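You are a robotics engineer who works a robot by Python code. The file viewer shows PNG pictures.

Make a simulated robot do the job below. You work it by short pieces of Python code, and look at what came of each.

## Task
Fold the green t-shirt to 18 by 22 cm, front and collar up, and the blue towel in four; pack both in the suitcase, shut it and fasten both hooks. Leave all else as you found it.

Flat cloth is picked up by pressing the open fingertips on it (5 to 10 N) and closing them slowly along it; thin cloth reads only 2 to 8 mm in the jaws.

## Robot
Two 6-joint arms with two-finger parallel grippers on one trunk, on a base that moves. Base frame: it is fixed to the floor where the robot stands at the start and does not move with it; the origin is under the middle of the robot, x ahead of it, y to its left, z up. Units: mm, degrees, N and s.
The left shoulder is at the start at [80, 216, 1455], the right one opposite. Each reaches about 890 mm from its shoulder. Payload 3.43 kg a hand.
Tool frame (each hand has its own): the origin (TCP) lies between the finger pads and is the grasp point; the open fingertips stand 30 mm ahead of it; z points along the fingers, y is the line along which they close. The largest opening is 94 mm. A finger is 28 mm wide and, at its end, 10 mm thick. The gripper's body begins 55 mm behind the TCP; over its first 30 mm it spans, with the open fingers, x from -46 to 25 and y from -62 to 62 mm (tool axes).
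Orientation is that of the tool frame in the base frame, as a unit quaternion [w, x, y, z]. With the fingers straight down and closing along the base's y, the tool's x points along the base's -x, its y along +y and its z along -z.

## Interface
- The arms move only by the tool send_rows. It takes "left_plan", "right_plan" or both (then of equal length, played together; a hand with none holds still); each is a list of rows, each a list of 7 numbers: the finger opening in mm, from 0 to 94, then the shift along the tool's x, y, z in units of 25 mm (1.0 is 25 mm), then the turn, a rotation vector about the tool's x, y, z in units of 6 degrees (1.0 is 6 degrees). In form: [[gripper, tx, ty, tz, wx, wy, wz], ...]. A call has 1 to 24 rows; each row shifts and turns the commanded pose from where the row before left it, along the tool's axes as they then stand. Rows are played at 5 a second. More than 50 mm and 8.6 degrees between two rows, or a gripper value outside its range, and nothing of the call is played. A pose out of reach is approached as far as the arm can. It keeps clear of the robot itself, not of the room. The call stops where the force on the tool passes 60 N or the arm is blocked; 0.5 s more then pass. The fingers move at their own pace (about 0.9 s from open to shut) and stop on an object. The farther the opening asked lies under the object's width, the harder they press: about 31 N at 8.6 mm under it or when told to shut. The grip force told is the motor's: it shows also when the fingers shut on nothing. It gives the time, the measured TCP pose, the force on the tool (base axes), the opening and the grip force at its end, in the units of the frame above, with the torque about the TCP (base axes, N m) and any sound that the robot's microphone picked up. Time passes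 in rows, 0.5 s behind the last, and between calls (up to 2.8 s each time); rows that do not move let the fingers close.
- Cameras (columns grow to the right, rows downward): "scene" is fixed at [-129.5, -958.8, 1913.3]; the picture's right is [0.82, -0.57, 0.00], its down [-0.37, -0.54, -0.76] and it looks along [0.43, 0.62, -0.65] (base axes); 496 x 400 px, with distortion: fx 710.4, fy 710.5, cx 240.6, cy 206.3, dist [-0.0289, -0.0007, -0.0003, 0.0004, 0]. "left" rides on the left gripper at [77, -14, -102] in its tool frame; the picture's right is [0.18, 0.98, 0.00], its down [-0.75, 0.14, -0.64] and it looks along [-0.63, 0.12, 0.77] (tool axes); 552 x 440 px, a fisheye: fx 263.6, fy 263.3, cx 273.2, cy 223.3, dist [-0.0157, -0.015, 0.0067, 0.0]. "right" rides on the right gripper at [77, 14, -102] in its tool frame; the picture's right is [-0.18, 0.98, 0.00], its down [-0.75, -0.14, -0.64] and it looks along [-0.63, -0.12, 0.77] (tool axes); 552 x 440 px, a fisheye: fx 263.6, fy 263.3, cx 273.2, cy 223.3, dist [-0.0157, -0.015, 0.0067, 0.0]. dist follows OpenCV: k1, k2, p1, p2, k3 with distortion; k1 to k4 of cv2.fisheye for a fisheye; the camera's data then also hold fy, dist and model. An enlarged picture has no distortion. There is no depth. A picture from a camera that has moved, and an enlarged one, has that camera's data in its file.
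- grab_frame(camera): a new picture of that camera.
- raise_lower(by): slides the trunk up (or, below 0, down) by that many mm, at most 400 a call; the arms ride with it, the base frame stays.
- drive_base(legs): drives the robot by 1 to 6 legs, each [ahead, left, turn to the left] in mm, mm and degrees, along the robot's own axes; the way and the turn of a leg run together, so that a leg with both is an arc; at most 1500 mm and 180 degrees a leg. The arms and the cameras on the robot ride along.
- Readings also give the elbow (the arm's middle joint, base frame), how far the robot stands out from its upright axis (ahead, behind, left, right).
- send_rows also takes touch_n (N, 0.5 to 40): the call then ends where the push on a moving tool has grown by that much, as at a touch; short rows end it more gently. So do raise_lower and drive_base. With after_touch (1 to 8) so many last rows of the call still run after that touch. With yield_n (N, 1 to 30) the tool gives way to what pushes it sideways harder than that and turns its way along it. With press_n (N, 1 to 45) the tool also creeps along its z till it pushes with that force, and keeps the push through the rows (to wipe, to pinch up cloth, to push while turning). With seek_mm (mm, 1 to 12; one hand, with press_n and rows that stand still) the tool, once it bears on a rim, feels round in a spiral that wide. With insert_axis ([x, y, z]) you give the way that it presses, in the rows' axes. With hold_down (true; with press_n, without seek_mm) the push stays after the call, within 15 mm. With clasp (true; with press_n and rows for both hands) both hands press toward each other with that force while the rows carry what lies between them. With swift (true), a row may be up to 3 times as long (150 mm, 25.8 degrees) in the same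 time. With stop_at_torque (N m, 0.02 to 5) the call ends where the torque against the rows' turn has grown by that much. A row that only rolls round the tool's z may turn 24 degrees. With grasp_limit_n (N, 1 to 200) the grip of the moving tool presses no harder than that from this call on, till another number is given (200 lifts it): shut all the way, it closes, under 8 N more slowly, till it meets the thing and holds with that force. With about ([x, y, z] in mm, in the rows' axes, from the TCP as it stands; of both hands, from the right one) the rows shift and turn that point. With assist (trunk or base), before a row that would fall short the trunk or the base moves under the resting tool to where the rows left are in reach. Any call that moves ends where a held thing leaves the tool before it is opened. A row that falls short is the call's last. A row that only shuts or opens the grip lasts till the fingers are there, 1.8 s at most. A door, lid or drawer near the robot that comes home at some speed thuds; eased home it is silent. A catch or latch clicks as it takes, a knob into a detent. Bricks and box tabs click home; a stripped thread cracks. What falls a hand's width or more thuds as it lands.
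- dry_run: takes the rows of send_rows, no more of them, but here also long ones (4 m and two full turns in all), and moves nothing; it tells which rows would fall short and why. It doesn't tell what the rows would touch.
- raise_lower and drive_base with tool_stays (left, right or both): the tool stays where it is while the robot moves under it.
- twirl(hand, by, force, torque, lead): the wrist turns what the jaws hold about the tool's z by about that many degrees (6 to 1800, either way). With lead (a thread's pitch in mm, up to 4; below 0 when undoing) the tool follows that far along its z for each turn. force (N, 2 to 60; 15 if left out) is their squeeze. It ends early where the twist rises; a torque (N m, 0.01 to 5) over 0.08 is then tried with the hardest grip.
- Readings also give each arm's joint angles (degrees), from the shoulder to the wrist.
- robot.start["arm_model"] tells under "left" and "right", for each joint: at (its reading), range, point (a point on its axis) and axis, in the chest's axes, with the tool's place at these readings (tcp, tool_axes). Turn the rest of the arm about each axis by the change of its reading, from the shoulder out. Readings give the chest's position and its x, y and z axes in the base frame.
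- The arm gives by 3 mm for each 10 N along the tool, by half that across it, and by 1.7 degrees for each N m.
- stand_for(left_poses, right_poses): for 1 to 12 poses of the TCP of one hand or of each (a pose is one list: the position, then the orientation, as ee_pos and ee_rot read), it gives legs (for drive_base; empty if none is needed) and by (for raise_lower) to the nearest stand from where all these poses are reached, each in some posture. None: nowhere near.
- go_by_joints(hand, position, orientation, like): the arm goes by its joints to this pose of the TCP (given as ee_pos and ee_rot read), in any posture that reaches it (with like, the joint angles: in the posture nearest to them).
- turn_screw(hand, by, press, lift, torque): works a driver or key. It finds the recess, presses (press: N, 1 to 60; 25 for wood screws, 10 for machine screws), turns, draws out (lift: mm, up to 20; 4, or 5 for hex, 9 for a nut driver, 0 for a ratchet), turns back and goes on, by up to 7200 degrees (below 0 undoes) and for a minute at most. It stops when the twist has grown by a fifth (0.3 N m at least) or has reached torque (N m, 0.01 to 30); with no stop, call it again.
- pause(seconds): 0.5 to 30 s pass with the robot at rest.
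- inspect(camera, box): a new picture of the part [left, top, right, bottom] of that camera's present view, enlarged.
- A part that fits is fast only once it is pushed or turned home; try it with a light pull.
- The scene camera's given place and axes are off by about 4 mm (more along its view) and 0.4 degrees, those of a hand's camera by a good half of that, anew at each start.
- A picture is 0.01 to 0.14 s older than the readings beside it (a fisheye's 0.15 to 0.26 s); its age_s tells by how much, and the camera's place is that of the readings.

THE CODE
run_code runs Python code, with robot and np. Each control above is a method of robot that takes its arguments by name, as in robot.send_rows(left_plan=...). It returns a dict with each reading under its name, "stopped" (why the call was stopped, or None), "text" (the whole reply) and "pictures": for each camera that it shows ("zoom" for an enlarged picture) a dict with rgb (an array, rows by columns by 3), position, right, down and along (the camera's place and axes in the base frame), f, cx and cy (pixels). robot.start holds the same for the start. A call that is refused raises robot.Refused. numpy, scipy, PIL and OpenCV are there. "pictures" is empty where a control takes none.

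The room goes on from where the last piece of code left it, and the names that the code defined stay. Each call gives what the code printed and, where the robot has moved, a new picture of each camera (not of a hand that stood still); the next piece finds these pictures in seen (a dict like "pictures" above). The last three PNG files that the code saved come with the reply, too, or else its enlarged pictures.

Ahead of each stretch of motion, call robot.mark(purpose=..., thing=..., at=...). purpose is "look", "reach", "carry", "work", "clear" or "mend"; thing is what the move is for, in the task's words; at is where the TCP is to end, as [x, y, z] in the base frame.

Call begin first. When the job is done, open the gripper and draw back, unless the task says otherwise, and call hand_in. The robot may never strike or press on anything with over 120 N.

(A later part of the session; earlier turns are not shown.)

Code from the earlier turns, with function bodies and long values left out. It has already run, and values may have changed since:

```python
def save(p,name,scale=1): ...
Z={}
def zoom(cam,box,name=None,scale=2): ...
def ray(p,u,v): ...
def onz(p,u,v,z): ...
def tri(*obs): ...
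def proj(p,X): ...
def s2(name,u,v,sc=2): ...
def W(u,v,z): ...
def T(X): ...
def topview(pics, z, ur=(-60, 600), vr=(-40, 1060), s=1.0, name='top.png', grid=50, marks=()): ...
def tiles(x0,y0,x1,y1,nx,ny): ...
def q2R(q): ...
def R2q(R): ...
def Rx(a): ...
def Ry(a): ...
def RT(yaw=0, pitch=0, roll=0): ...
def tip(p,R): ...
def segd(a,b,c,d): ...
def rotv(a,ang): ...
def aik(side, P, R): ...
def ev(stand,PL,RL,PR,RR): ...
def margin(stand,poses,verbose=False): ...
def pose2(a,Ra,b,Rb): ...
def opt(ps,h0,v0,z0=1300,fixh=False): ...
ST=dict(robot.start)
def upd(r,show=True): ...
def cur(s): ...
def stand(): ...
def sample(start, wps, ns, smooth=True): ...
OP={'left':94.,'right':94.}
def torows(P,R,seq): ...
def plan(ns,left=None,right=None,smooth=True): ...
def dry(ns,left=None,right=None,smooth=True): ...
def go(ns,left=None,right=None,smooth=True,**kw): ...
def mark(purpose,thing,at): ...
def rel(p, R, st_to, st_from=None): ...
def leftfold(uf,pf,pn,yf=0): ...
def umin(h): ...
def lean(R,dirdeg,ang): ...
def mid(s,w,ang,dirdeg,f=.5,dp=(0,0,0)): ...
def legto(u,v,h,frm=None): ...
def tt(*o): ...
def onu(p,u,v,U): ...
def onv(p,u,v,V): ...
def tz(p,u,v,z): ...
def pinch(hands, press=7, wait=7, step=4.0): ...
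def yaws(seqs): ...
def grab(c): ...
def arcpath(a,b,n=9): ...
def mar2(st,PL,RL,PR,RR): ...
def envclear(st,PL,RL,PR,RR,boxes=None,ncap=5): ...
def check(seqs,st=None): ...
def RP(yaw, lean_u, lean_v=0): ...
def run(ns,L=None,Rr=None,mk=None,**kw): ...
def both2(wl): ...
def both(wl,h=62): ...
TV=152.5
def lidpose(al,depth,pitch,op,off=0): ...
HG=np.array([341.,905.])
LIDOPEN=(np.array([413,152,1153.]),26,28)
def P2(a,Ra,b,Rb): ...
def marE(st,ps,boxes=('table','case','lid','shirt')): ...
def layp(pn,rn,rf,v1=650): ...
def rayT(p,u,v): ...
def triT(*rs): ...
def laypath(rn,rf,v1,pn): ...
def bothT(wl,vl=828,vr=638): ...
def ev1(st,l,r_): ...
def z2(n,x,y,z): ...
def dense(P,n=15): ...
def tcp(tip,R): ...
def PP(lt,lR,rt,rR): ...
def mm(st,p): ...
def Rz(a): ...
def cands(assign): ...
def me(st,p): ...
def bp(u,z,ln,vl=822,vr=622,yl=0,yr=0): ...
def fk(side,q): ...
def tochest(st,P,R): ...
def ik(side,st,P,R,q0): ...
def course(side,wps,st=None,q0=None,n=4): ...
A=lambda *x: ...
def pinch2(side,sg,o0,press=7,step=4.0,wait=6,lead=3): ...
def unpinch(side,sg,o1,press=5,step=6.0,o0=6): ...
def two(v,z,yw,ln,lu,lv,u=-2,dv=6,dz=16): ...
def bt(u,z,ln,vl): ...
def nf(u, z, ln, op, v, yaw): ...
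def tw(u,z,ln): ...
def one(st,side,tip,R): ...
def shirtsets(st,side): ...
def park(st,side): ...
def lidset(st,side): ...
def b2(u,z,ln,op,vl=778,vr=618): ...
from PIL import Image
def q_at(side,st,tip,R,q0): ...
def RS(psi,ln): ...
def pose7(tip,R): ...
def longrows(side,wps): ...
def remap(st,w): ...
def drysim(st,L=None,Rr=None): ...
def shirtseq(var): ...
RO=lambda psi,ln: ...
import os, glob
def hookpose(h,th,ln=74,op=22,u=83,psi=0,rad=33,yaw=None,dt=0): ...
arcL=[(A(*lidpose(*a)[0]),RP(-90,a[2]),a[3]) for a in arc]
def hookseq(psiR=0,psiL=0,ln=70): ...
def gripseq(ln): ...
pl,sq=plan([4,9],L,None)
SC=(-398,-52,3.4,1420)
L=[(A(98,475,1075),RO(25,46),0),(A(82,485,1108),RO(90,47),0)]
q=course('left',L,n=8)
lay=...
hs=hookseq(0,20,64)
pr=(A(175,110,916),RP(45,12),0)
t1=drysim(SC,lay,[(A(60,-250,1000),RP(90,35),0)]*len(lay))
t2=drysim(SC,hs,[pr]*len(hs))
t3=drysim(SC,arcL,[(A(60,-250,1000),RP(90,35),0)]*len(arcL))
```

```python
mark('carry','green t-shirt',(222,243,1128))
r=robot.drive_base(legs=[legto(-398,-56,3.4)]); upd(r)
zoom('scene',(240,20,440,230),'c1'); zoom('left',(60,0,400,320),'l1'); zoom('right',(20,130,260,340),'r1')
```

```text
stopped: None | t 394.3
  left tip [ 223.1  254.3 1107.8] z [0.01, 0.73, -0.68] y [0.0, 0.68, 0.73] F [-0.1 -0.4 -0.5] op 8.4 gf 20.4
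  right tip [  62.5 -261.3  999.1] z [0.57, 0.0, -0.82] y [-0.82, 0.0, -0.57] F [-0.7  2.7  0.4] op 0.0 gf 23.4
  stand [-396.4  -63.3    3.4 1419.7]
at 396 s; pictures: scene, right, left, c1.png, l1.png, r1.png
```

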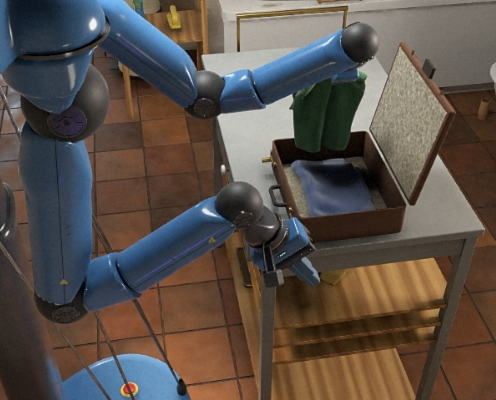

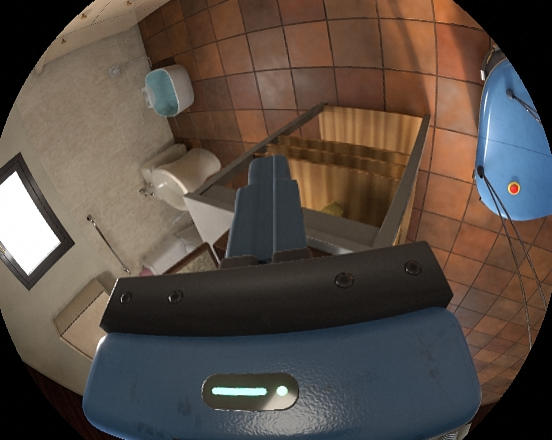

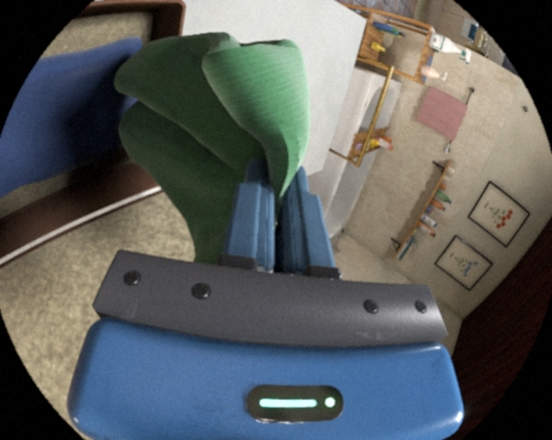

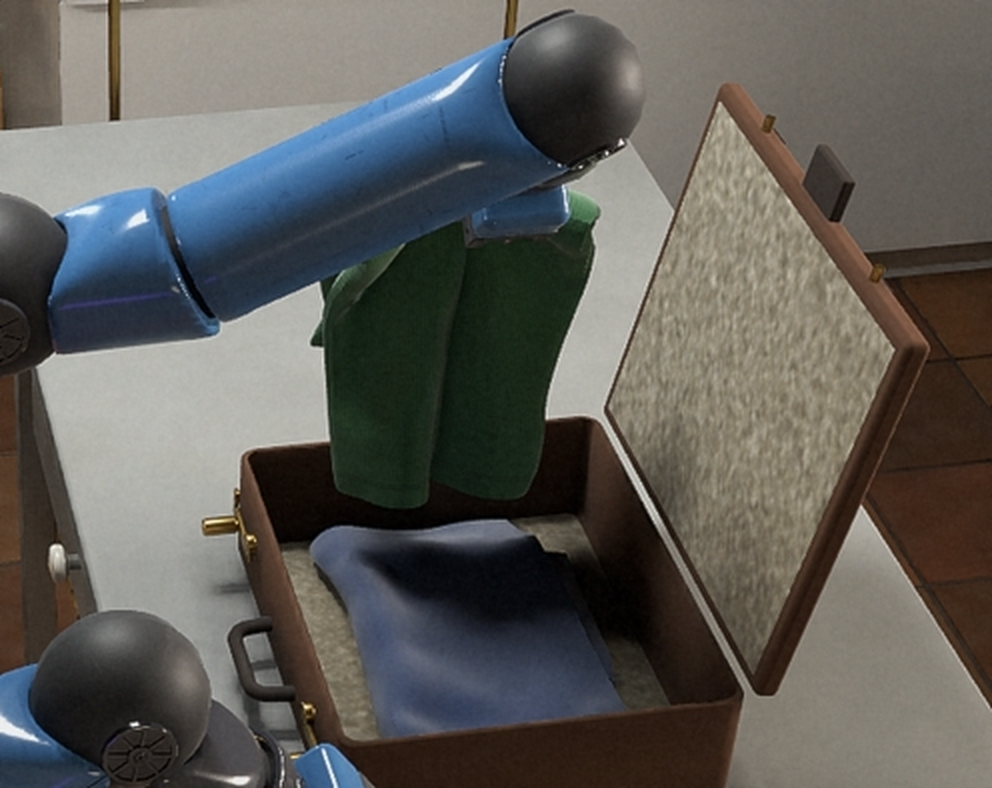

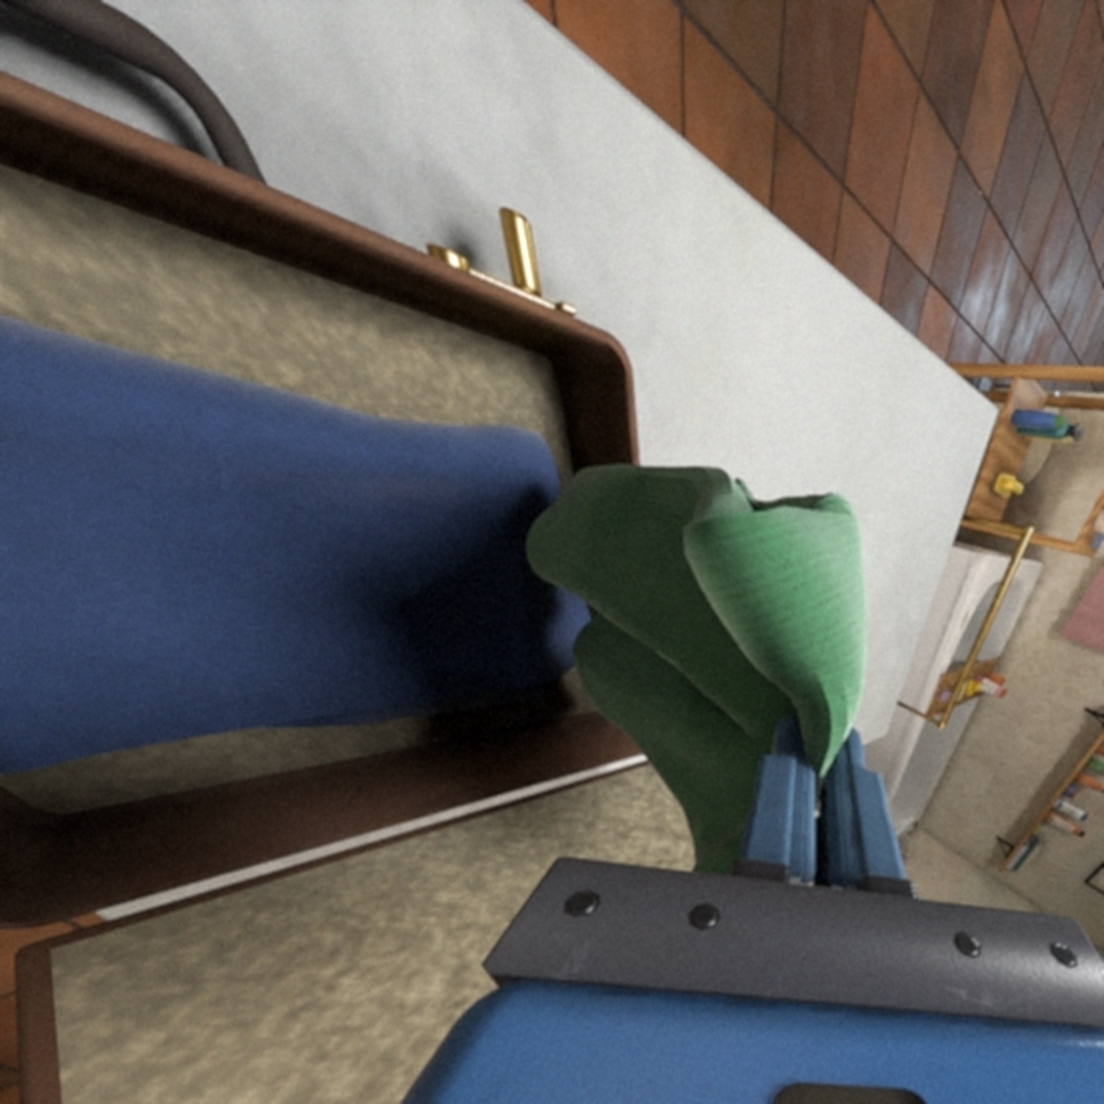

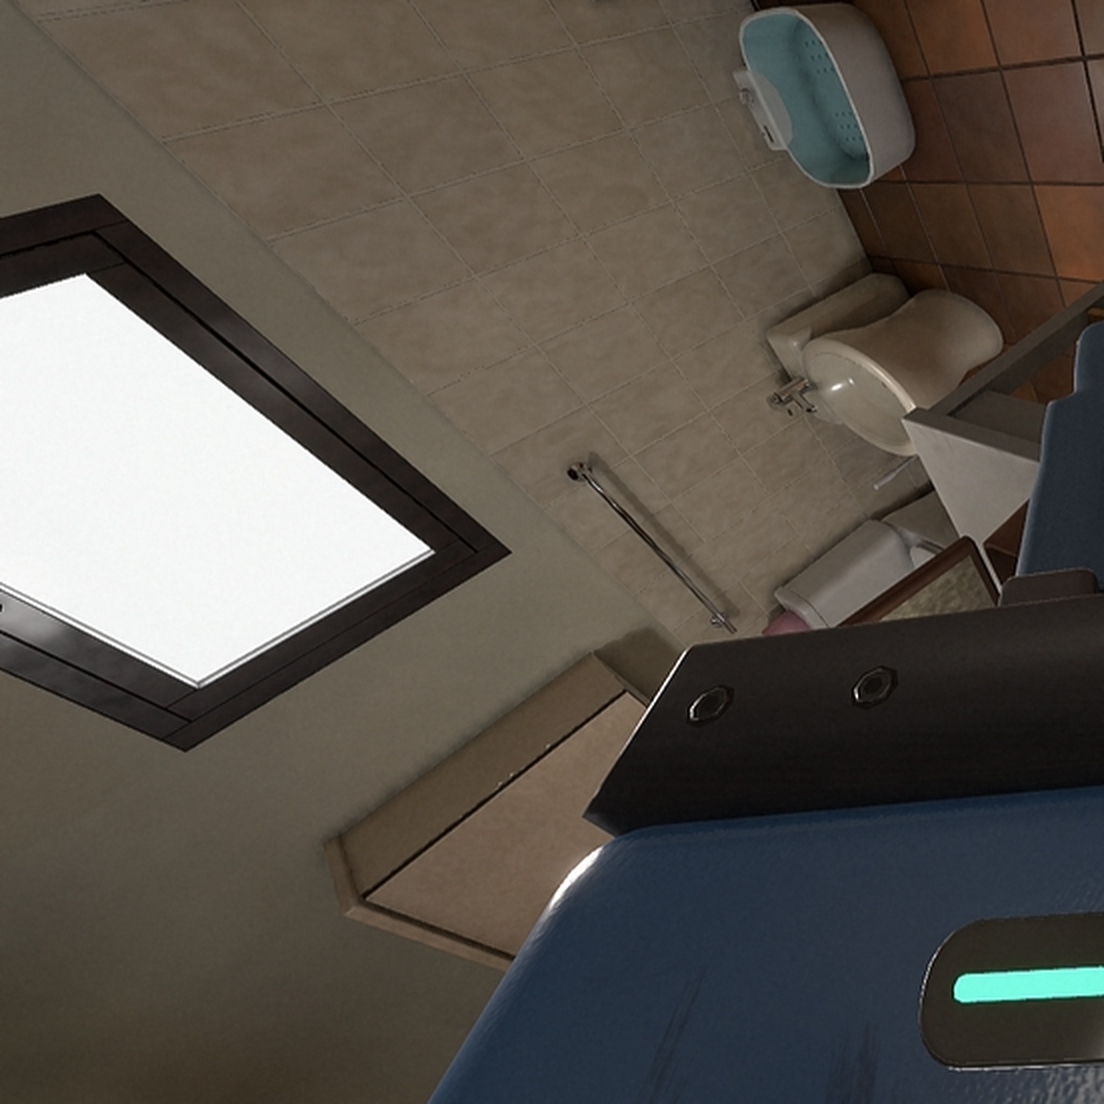

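```python
L=[(A(224,283,1062),RO(90,42),0),(A(224,250,1033),RO(90,39),0),(A(224,190,993),RO(90,34),0),(A(224,122,943),RO(90,26),0),(A(224,86,903),RO(90,19),0)]
course('left',L,n=4)
r=run([4,2,3,3,3],L,None,('carry','green t-shirt'))
zoom('scene',(250,90,420,260),'c1'); zoom('left',(90,10,470,330),'l1')
```

```text
left [ 224.  283. 1062.] [  -7.   37.   75.  -45. -108.  -13.] 
   left [ 224.  250. 1033.] [  -9.   36.   73.  -41. -108.   -8.] 
   left [224. 190. 993.] [ -13.   36.   67.  -35. -107.    1.] 
   left [224. 122. 943.] [ -17.   38.   59.  -26. -102.   10.] 
   left [224.  86. 903.] [-18.  39.  52. -18. -95.  14.] 
L short -40 wp 111 elb 1149 | R short -358 wp 86 elb 1060 | clear 228 env (45, 'left', 3, 'case', 15)
stopped: None | t 400.8
  left tip [222.7  87.1 903.1] z [-0.0, 0.32, -0.95] y [-0.0, 0.95, 0.32] F [0.8 0.8 0.5] op 8.2 gf 19.5
  right tip [  61.7 -259.7  999.9] z [0.57, 0.0, -0.82] y [-0.82, -0.0, -0.57] F [-0.3  2.5  0.2] op 0.0 gf 23.8
  stand [-396.6  -63.1    3.4 1419.7]
   {"left joints allow a turn about the tool's z of": [180.0, -150.0]}
  # left joints allow a turn about the tool's z of: [180.0, -150.0]
at 401 s; pictures: scene, left, c1.png, l1.png
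```

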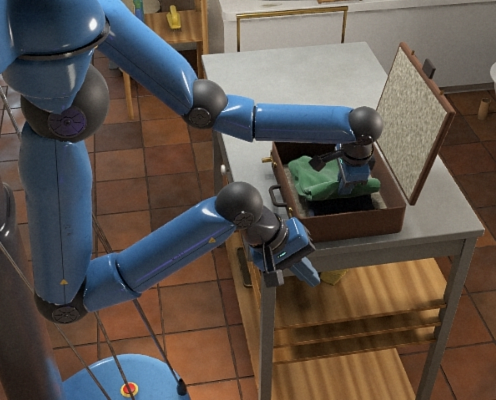

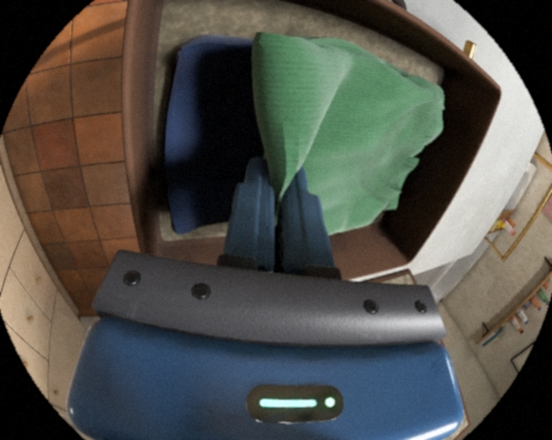

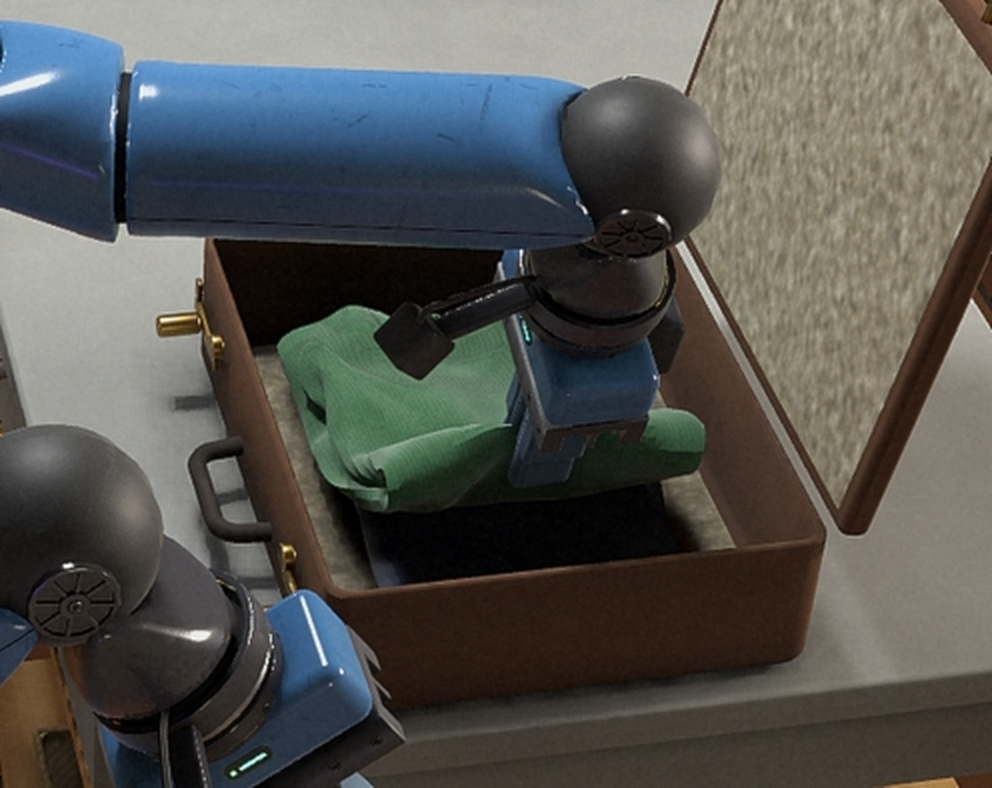

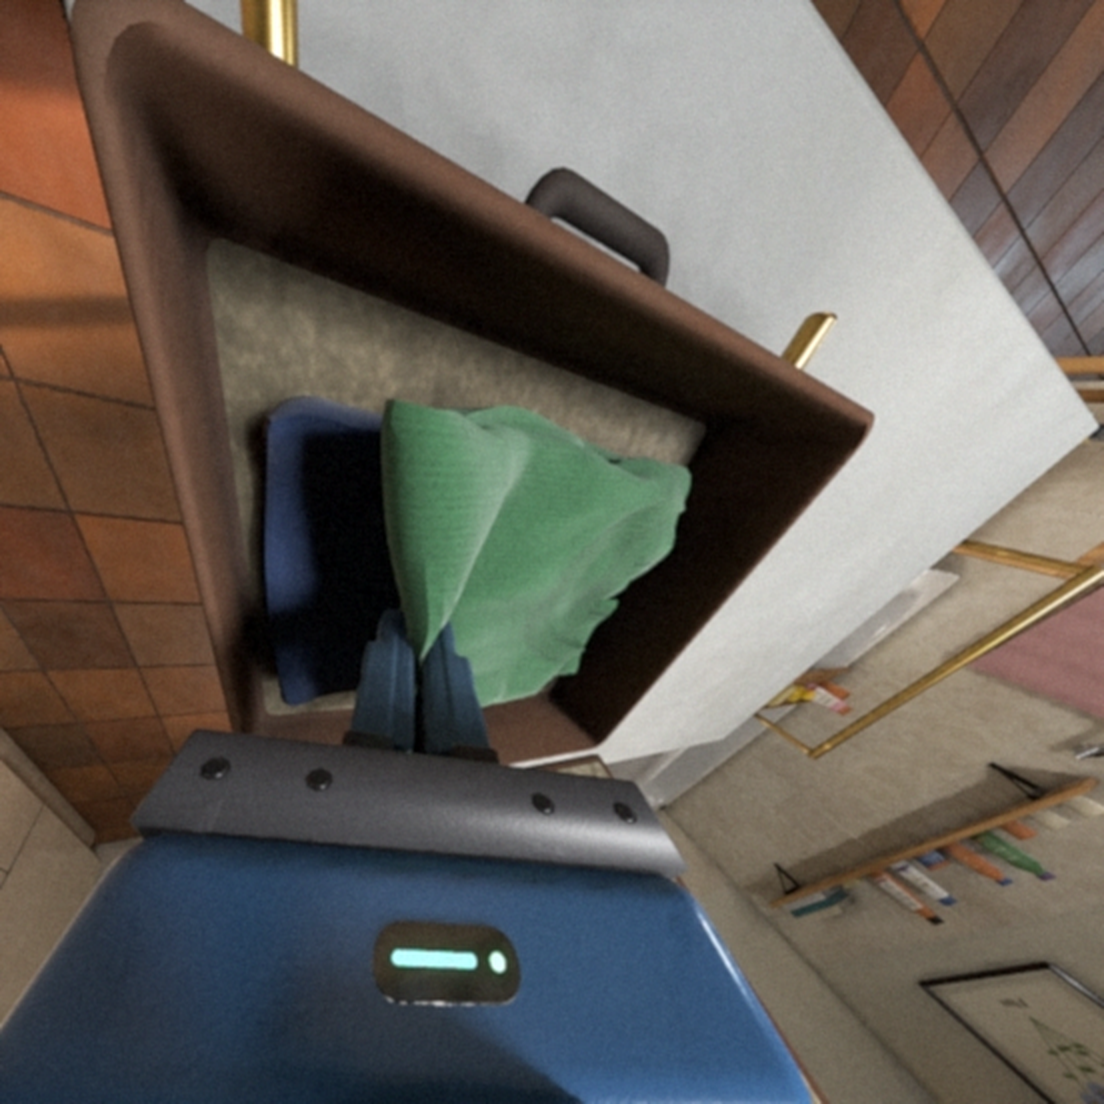

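```python
zoom('left',(290,20,470,260),'l2')
topview([Z['l1']],868,ur=(90,350),vr=(0,310),s=2.5,name='/tmp/tv.png',grid=25);
```

```text
at 404 s; pictures: l2.png, tv.png
```

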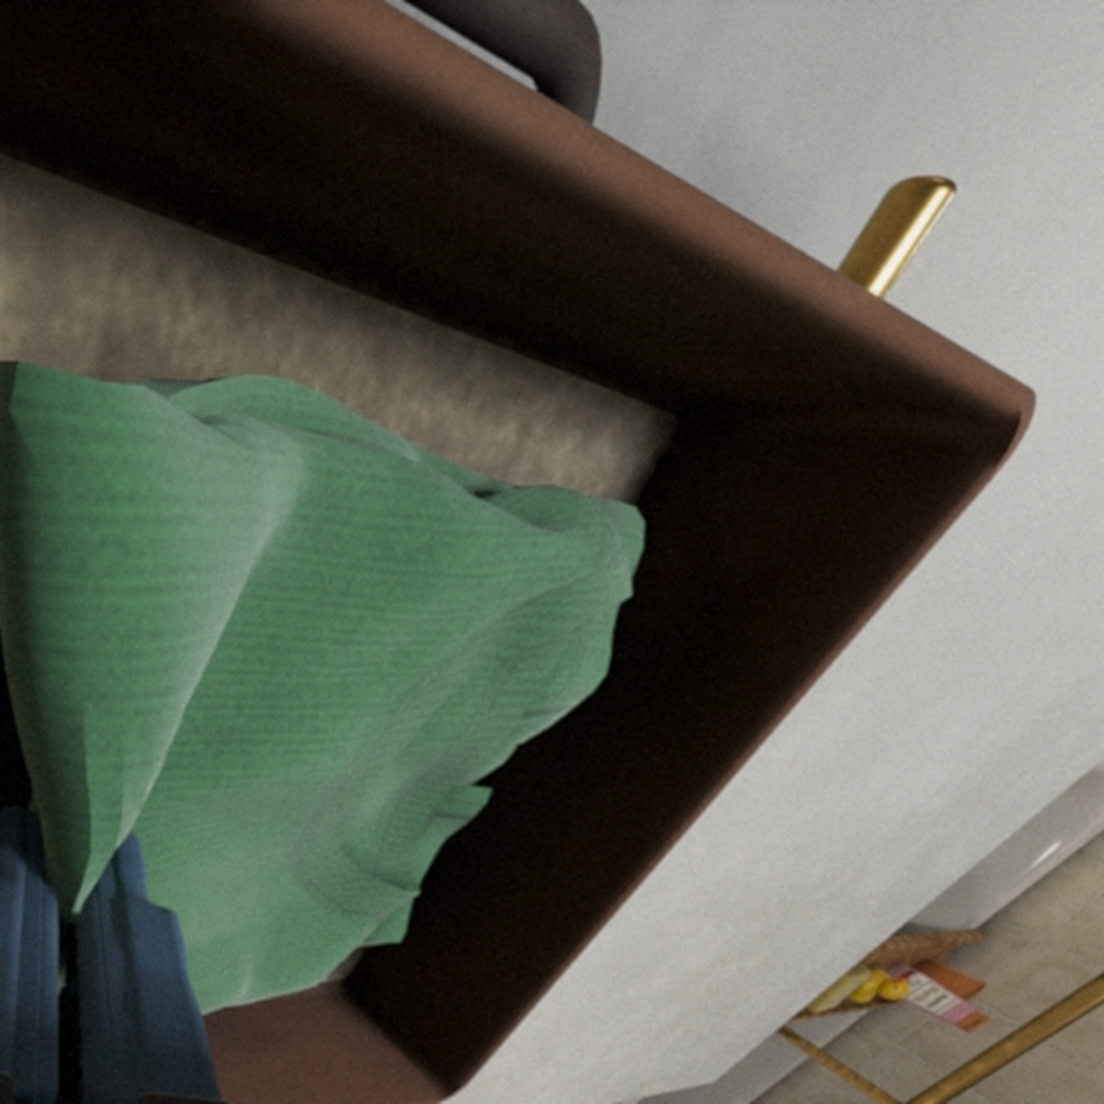

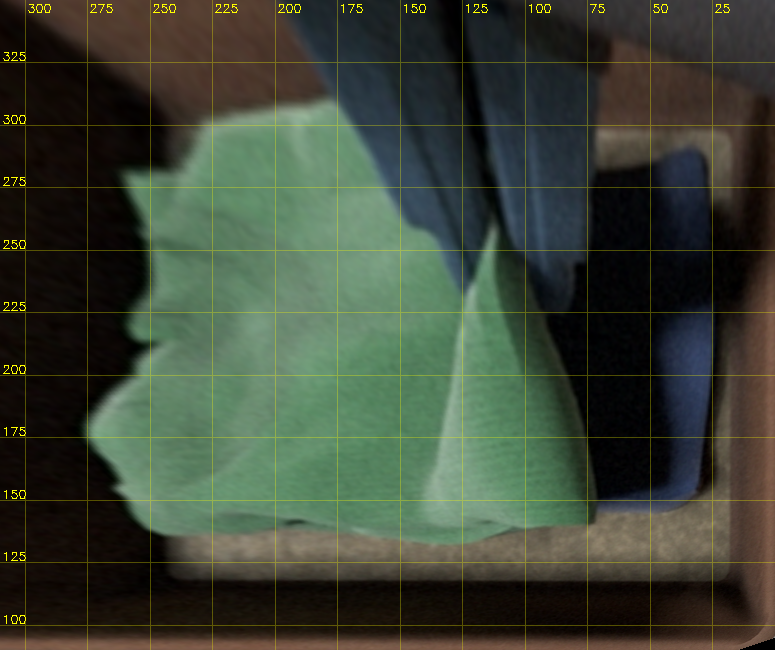

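```python
L=[(A(224,80,863),RO(90,11),0)]
r=run([4],L,None,('carry','green t-shirt'))
OP['left']=8.
L=[(A(224,65.5,862),RO(90,7),37),(A(224,65.5,863),RO(90,7),37),(A(224,61,890),RO(90,7),37),(A(224,50,930),RO(90,7),37)]
r=run([4,2,3,3],L,None,('clear','green t-shirt'))
zoom('scene',(250,90,420,260),'c1'); zoom('left',(130,10,470,300),'l1')
```

```text
L short -30 wp 94 elb 1158 | R short -360 wp 86 elb 1060 | clear 231 env (14, 'left', 3, 'case', 4)
stopped: None | t 408.3
  left tip [224.1  80.4 863.8] z [0.0, 0.19, -0.98] y [-0.0, 0.98, 0.19] F [ 0.7 -0.5 -0.1] op 8.2 gf 19.6
  right tip [  61.5 -259.8 1000. ] z [0.57, 0.0, -0.82] y [-0.82, -0.0, -0.57] F [-0.1  2.6  0.2] op 0.0 gf 23.7
  stand [-396.6  -63.1    3.4 1419.7]
   {"left joints allow a turn about the tool's z of": [180.0, -150.0]}
  # left joints allow a turn about the tool's z of: [180.0, -150.0]
L short -30 wp 100 elb 1154 | R short -360 wp 86 elb 1060 | clear 238 env (15, 'left', 3, 'case', 1)
stopped: None | t 411.9
  left tip [224.5  49.6 929.2] z [-0.0, 0.12, -0.99] y [0.0, 0.99, 0.12] F [ 0.4  1.7 -3. ] op 37.2 gf 0.1
  right tip [  61.6 -259.8  999.9] z [0.57, 0.0, -0.82] y [-0.82, -0.0, -0.57] F [-0.2  2.4  0.2] op 0.0 gf 23.7
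  stand [-396.6  -63.1    3.4 1419.7]
   {"left joints allow a turn about the tool's z of": [180.0, -160.0]}
  # left joints allow a turn about the tool's z of: [180.0, -160.0]
at 412 s; pictures: scene, left, c1.png, l1.png
```

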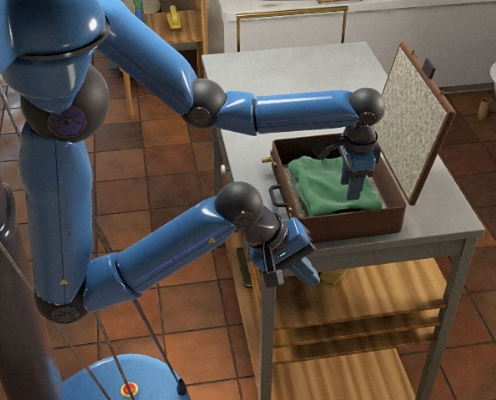

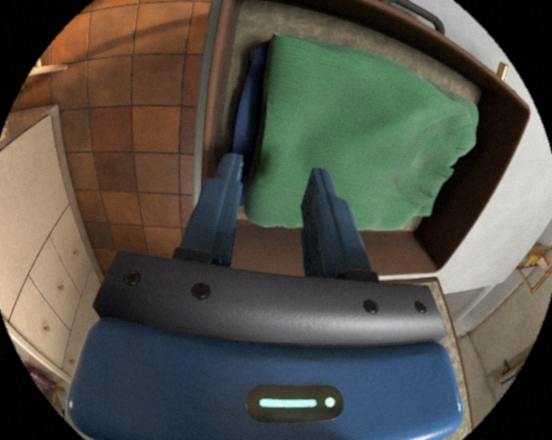

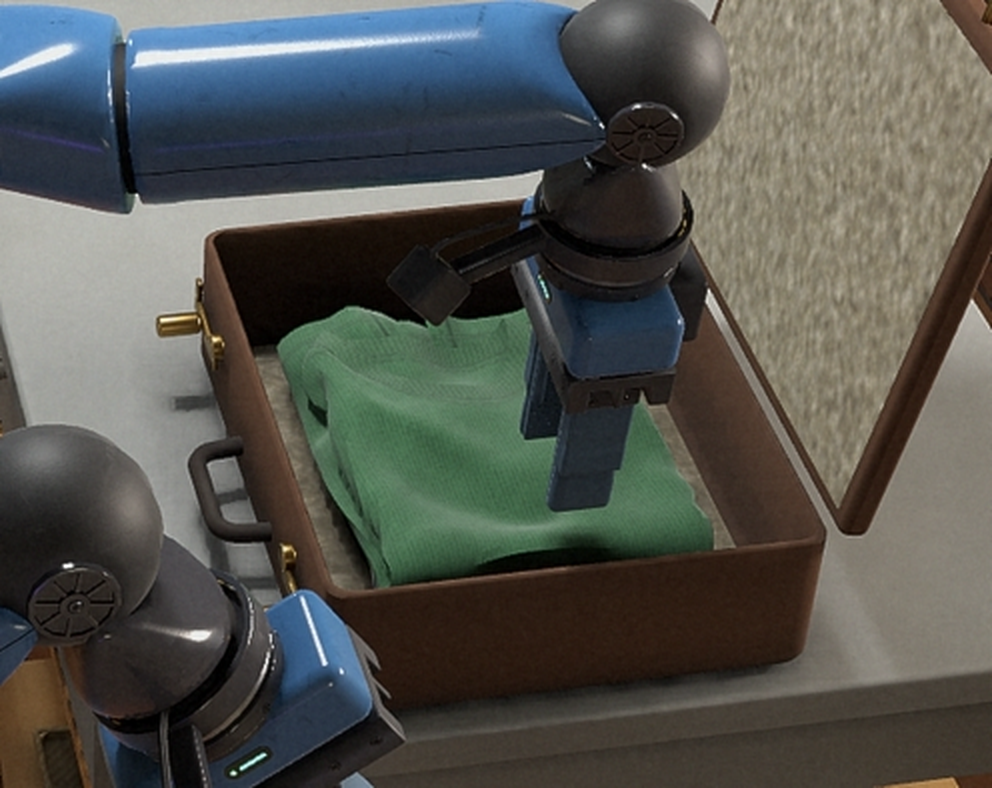

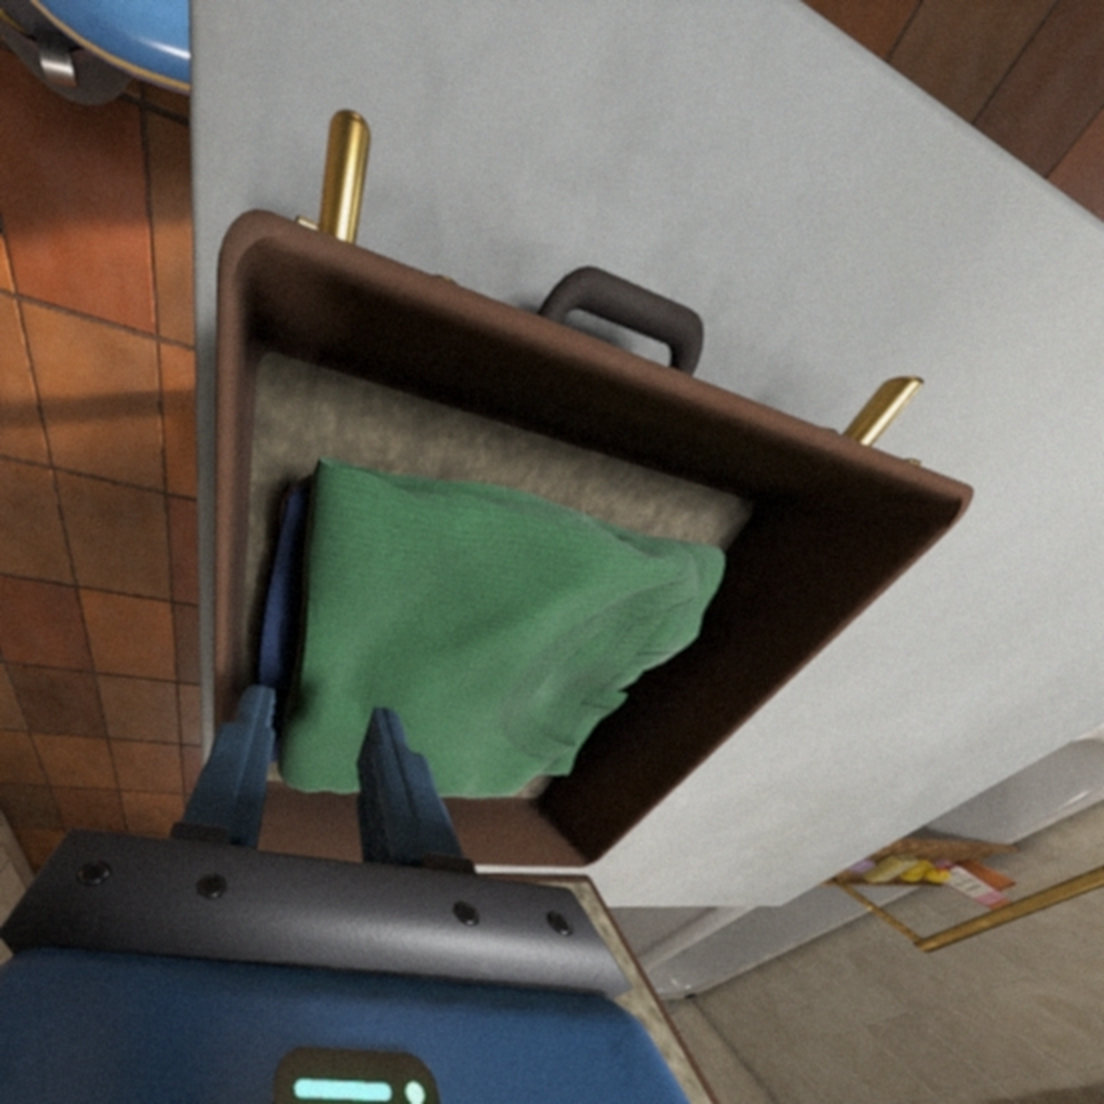

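```python
Z['shl']=Z['l1']; Z['shs']=Z['c1']
topview([Z['l1']],862,ur=(90,350),vr=(0,310),s=2.2,name='/tmp/tv1.png',grid=25)
topview([Z['c1']],862,ur=(90,350),vr=(0,310),s=2.2,name='/tmp/tv2.png',grid=25)
Image.fromarray(np.hstack([np.array(Image.open('/tmp/tv1.png')),np.array(Image.open('/tmp/tv2.png'))])).save('/tmp/tv.png')
os.remove('/tmp/tv1.png'); os.remove('/tmp/tv2.png')
for a,b in [((385,580),(322,462)),((712,525),(290,785)),((352,307),(700,635)),((280,345),(718,552))]:
    print(tt(s2('c1',*a),s2('l1',*b)))
```

```text
(array([138.6,  43.1, 878.2]), [3.2, 3.2])
(array([297.9,  51. , 882.2]), [2.0, 2.0])
(array([174.3, 271.3, 869.8]), [0.8, 0.8])
(array([136.7, 272.8, 846.6]), [0.5, 0.5])
at 412 s; pictures: tv.png
```

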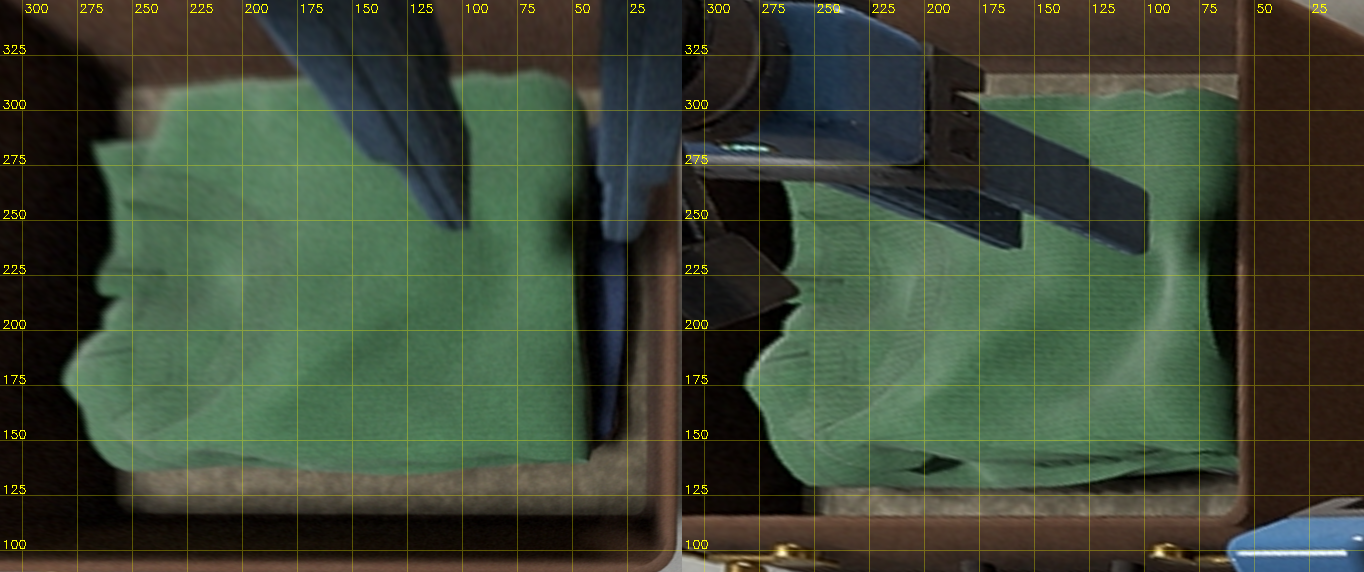

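```python
zoom('scene',(395,35,465,115),'t1')
print(HG,TV,LIDOPEN[0] if 'LIDOPEN' in globals() else None)
```

```text
[341. 905.] 152.5 [ 413.  152. 1153.]
at 412 s; pictures: t1.png
```

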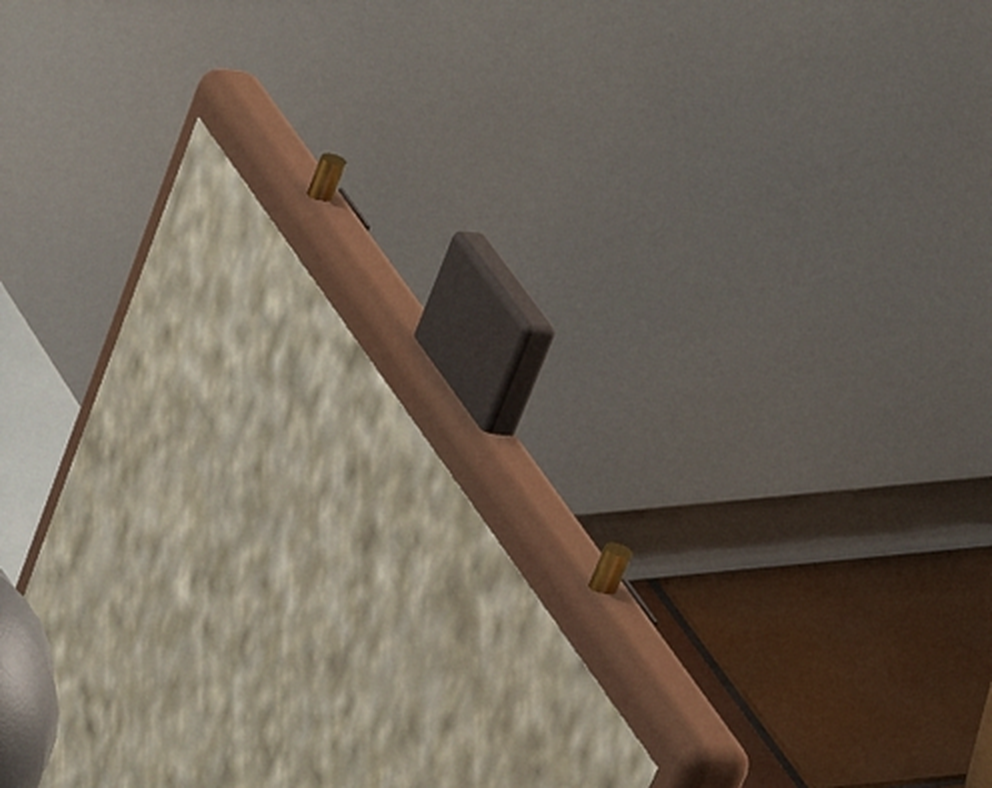

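```python
for (x,y),V in [((540,330),127),((466,236),170),((498,434),127),((615,548),66),((333,157),232)]:
    print(onv(*s2('t1',x,y),V).round(1))
for a in (100,103,105,107): print(a,np.round(lidpose(a,72,0,0)[0],1),np.round(lidpose(a,98,0,0)[0],1))
Rl=RP(-90,26)
L=[(A(275,100,1080),RP(-45,18),36),(A(385,152,1192),Rl,34)]
course('left',L)
pl,sq=plan([7,7],L,None); check(sq); print(robot.dry_run(**pl)['text'])
print(np.array([p+30*r[:,2] for p,r,o in sq['left']]).round())
```

```text
[ 399.7  127.  1172.8]
[ 399.9  170.  1171.6]
[ 394.9  127.  1148.2]
[ 395.2   66.  1156.8]
[ 394.8  232.  1158.1]
100 [ 395.1  152.5 1168.6] [ 390.6  152.5 1143. ]
103 [ 408.8  152.5 1165.4] [ 403.   152.5 1140.1]
105 [ 417.9  152.5 1162.9] [ 411.1  152.5 1137.8]
107 [ 426.8  152.5 1160.1] [ 419.2  152.5 1135.2]
   left [ 275.  100. 1080.] [  -9.   38.   86.   -2. -106.  -40.] 
   left [ 385.  152. 1192.] [ -4.  58.  66.  -0. -98. -90.] 
L short -72 wp 106 elb 1145 | R short -360 wp 86 elb 1060 | clear 243 env (34, 'left', 3, 'lid', 8)
every row is in reach
[[ 228.   57.  953.]
 [ 233.   64.  976.]
 [ 240.   71.  999.]
 [ 248.   78. 1021.]
 [ 256.   85. 1041.]
 [ 265.   93. 1061.]
 [ 275.  100. 1080.]
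 [ 286.  107. 1098.]
 [ 299.  115. 1116.]
 [ 313.  122. 1132.]
 [ 329.  130. 1148.]
 [ 347.  137. 1164.]
 [ 365.  144. 1178.]
 [ 385.  152. 1192.]]
at 412 s; pictures: scene
```

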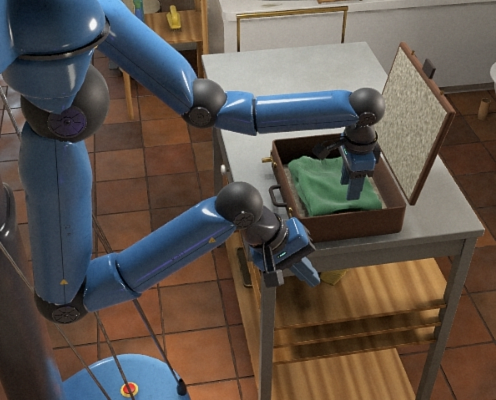

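```python
L=[(A(272,100,1085),RP(-45,18),36),(A(380,152,1197),Rl,34)]
r=run([7,7],L,None,('reach','suitcase lid'))
zoom('scene',(270,120,410,250),'c1'); zoom('left',(200,90,360,250),'l1'); zoom('left',(40,30,260,260),'l2')
```

```text
L short -76 wp 108 elb 1145 | R short -360 wp 86 elb 1060 | clear 243 env (40, 'left', 3, 'lid', 8)
stopped: None | t 415.2
  left tip [ 379.6  151.6 1197.8] z [0.44, 0.0, -0.9] y [0.9, -0.0, 0.44] F [ 0.8  1.8 -1.6] op 34.1 gf 0.0
  right tip [  61.8 -259.7  999.8] z [0.57, 0.0, -0.82] y [-0.82, -0.0, -0.57] F [-0.4  2.5  0.7] op 0.0 gf 23.7
  stand [-396.6  -63.1    3.4 1419.7]
   {"left joints allow a turn about the tool's z of": [80.0, -260.0]}
  # left joints allow a turn about the tool's z of: [80.0, -260.0]
at 415 s; pictures: scene, left, c1.png, l1.png, l2.png
```

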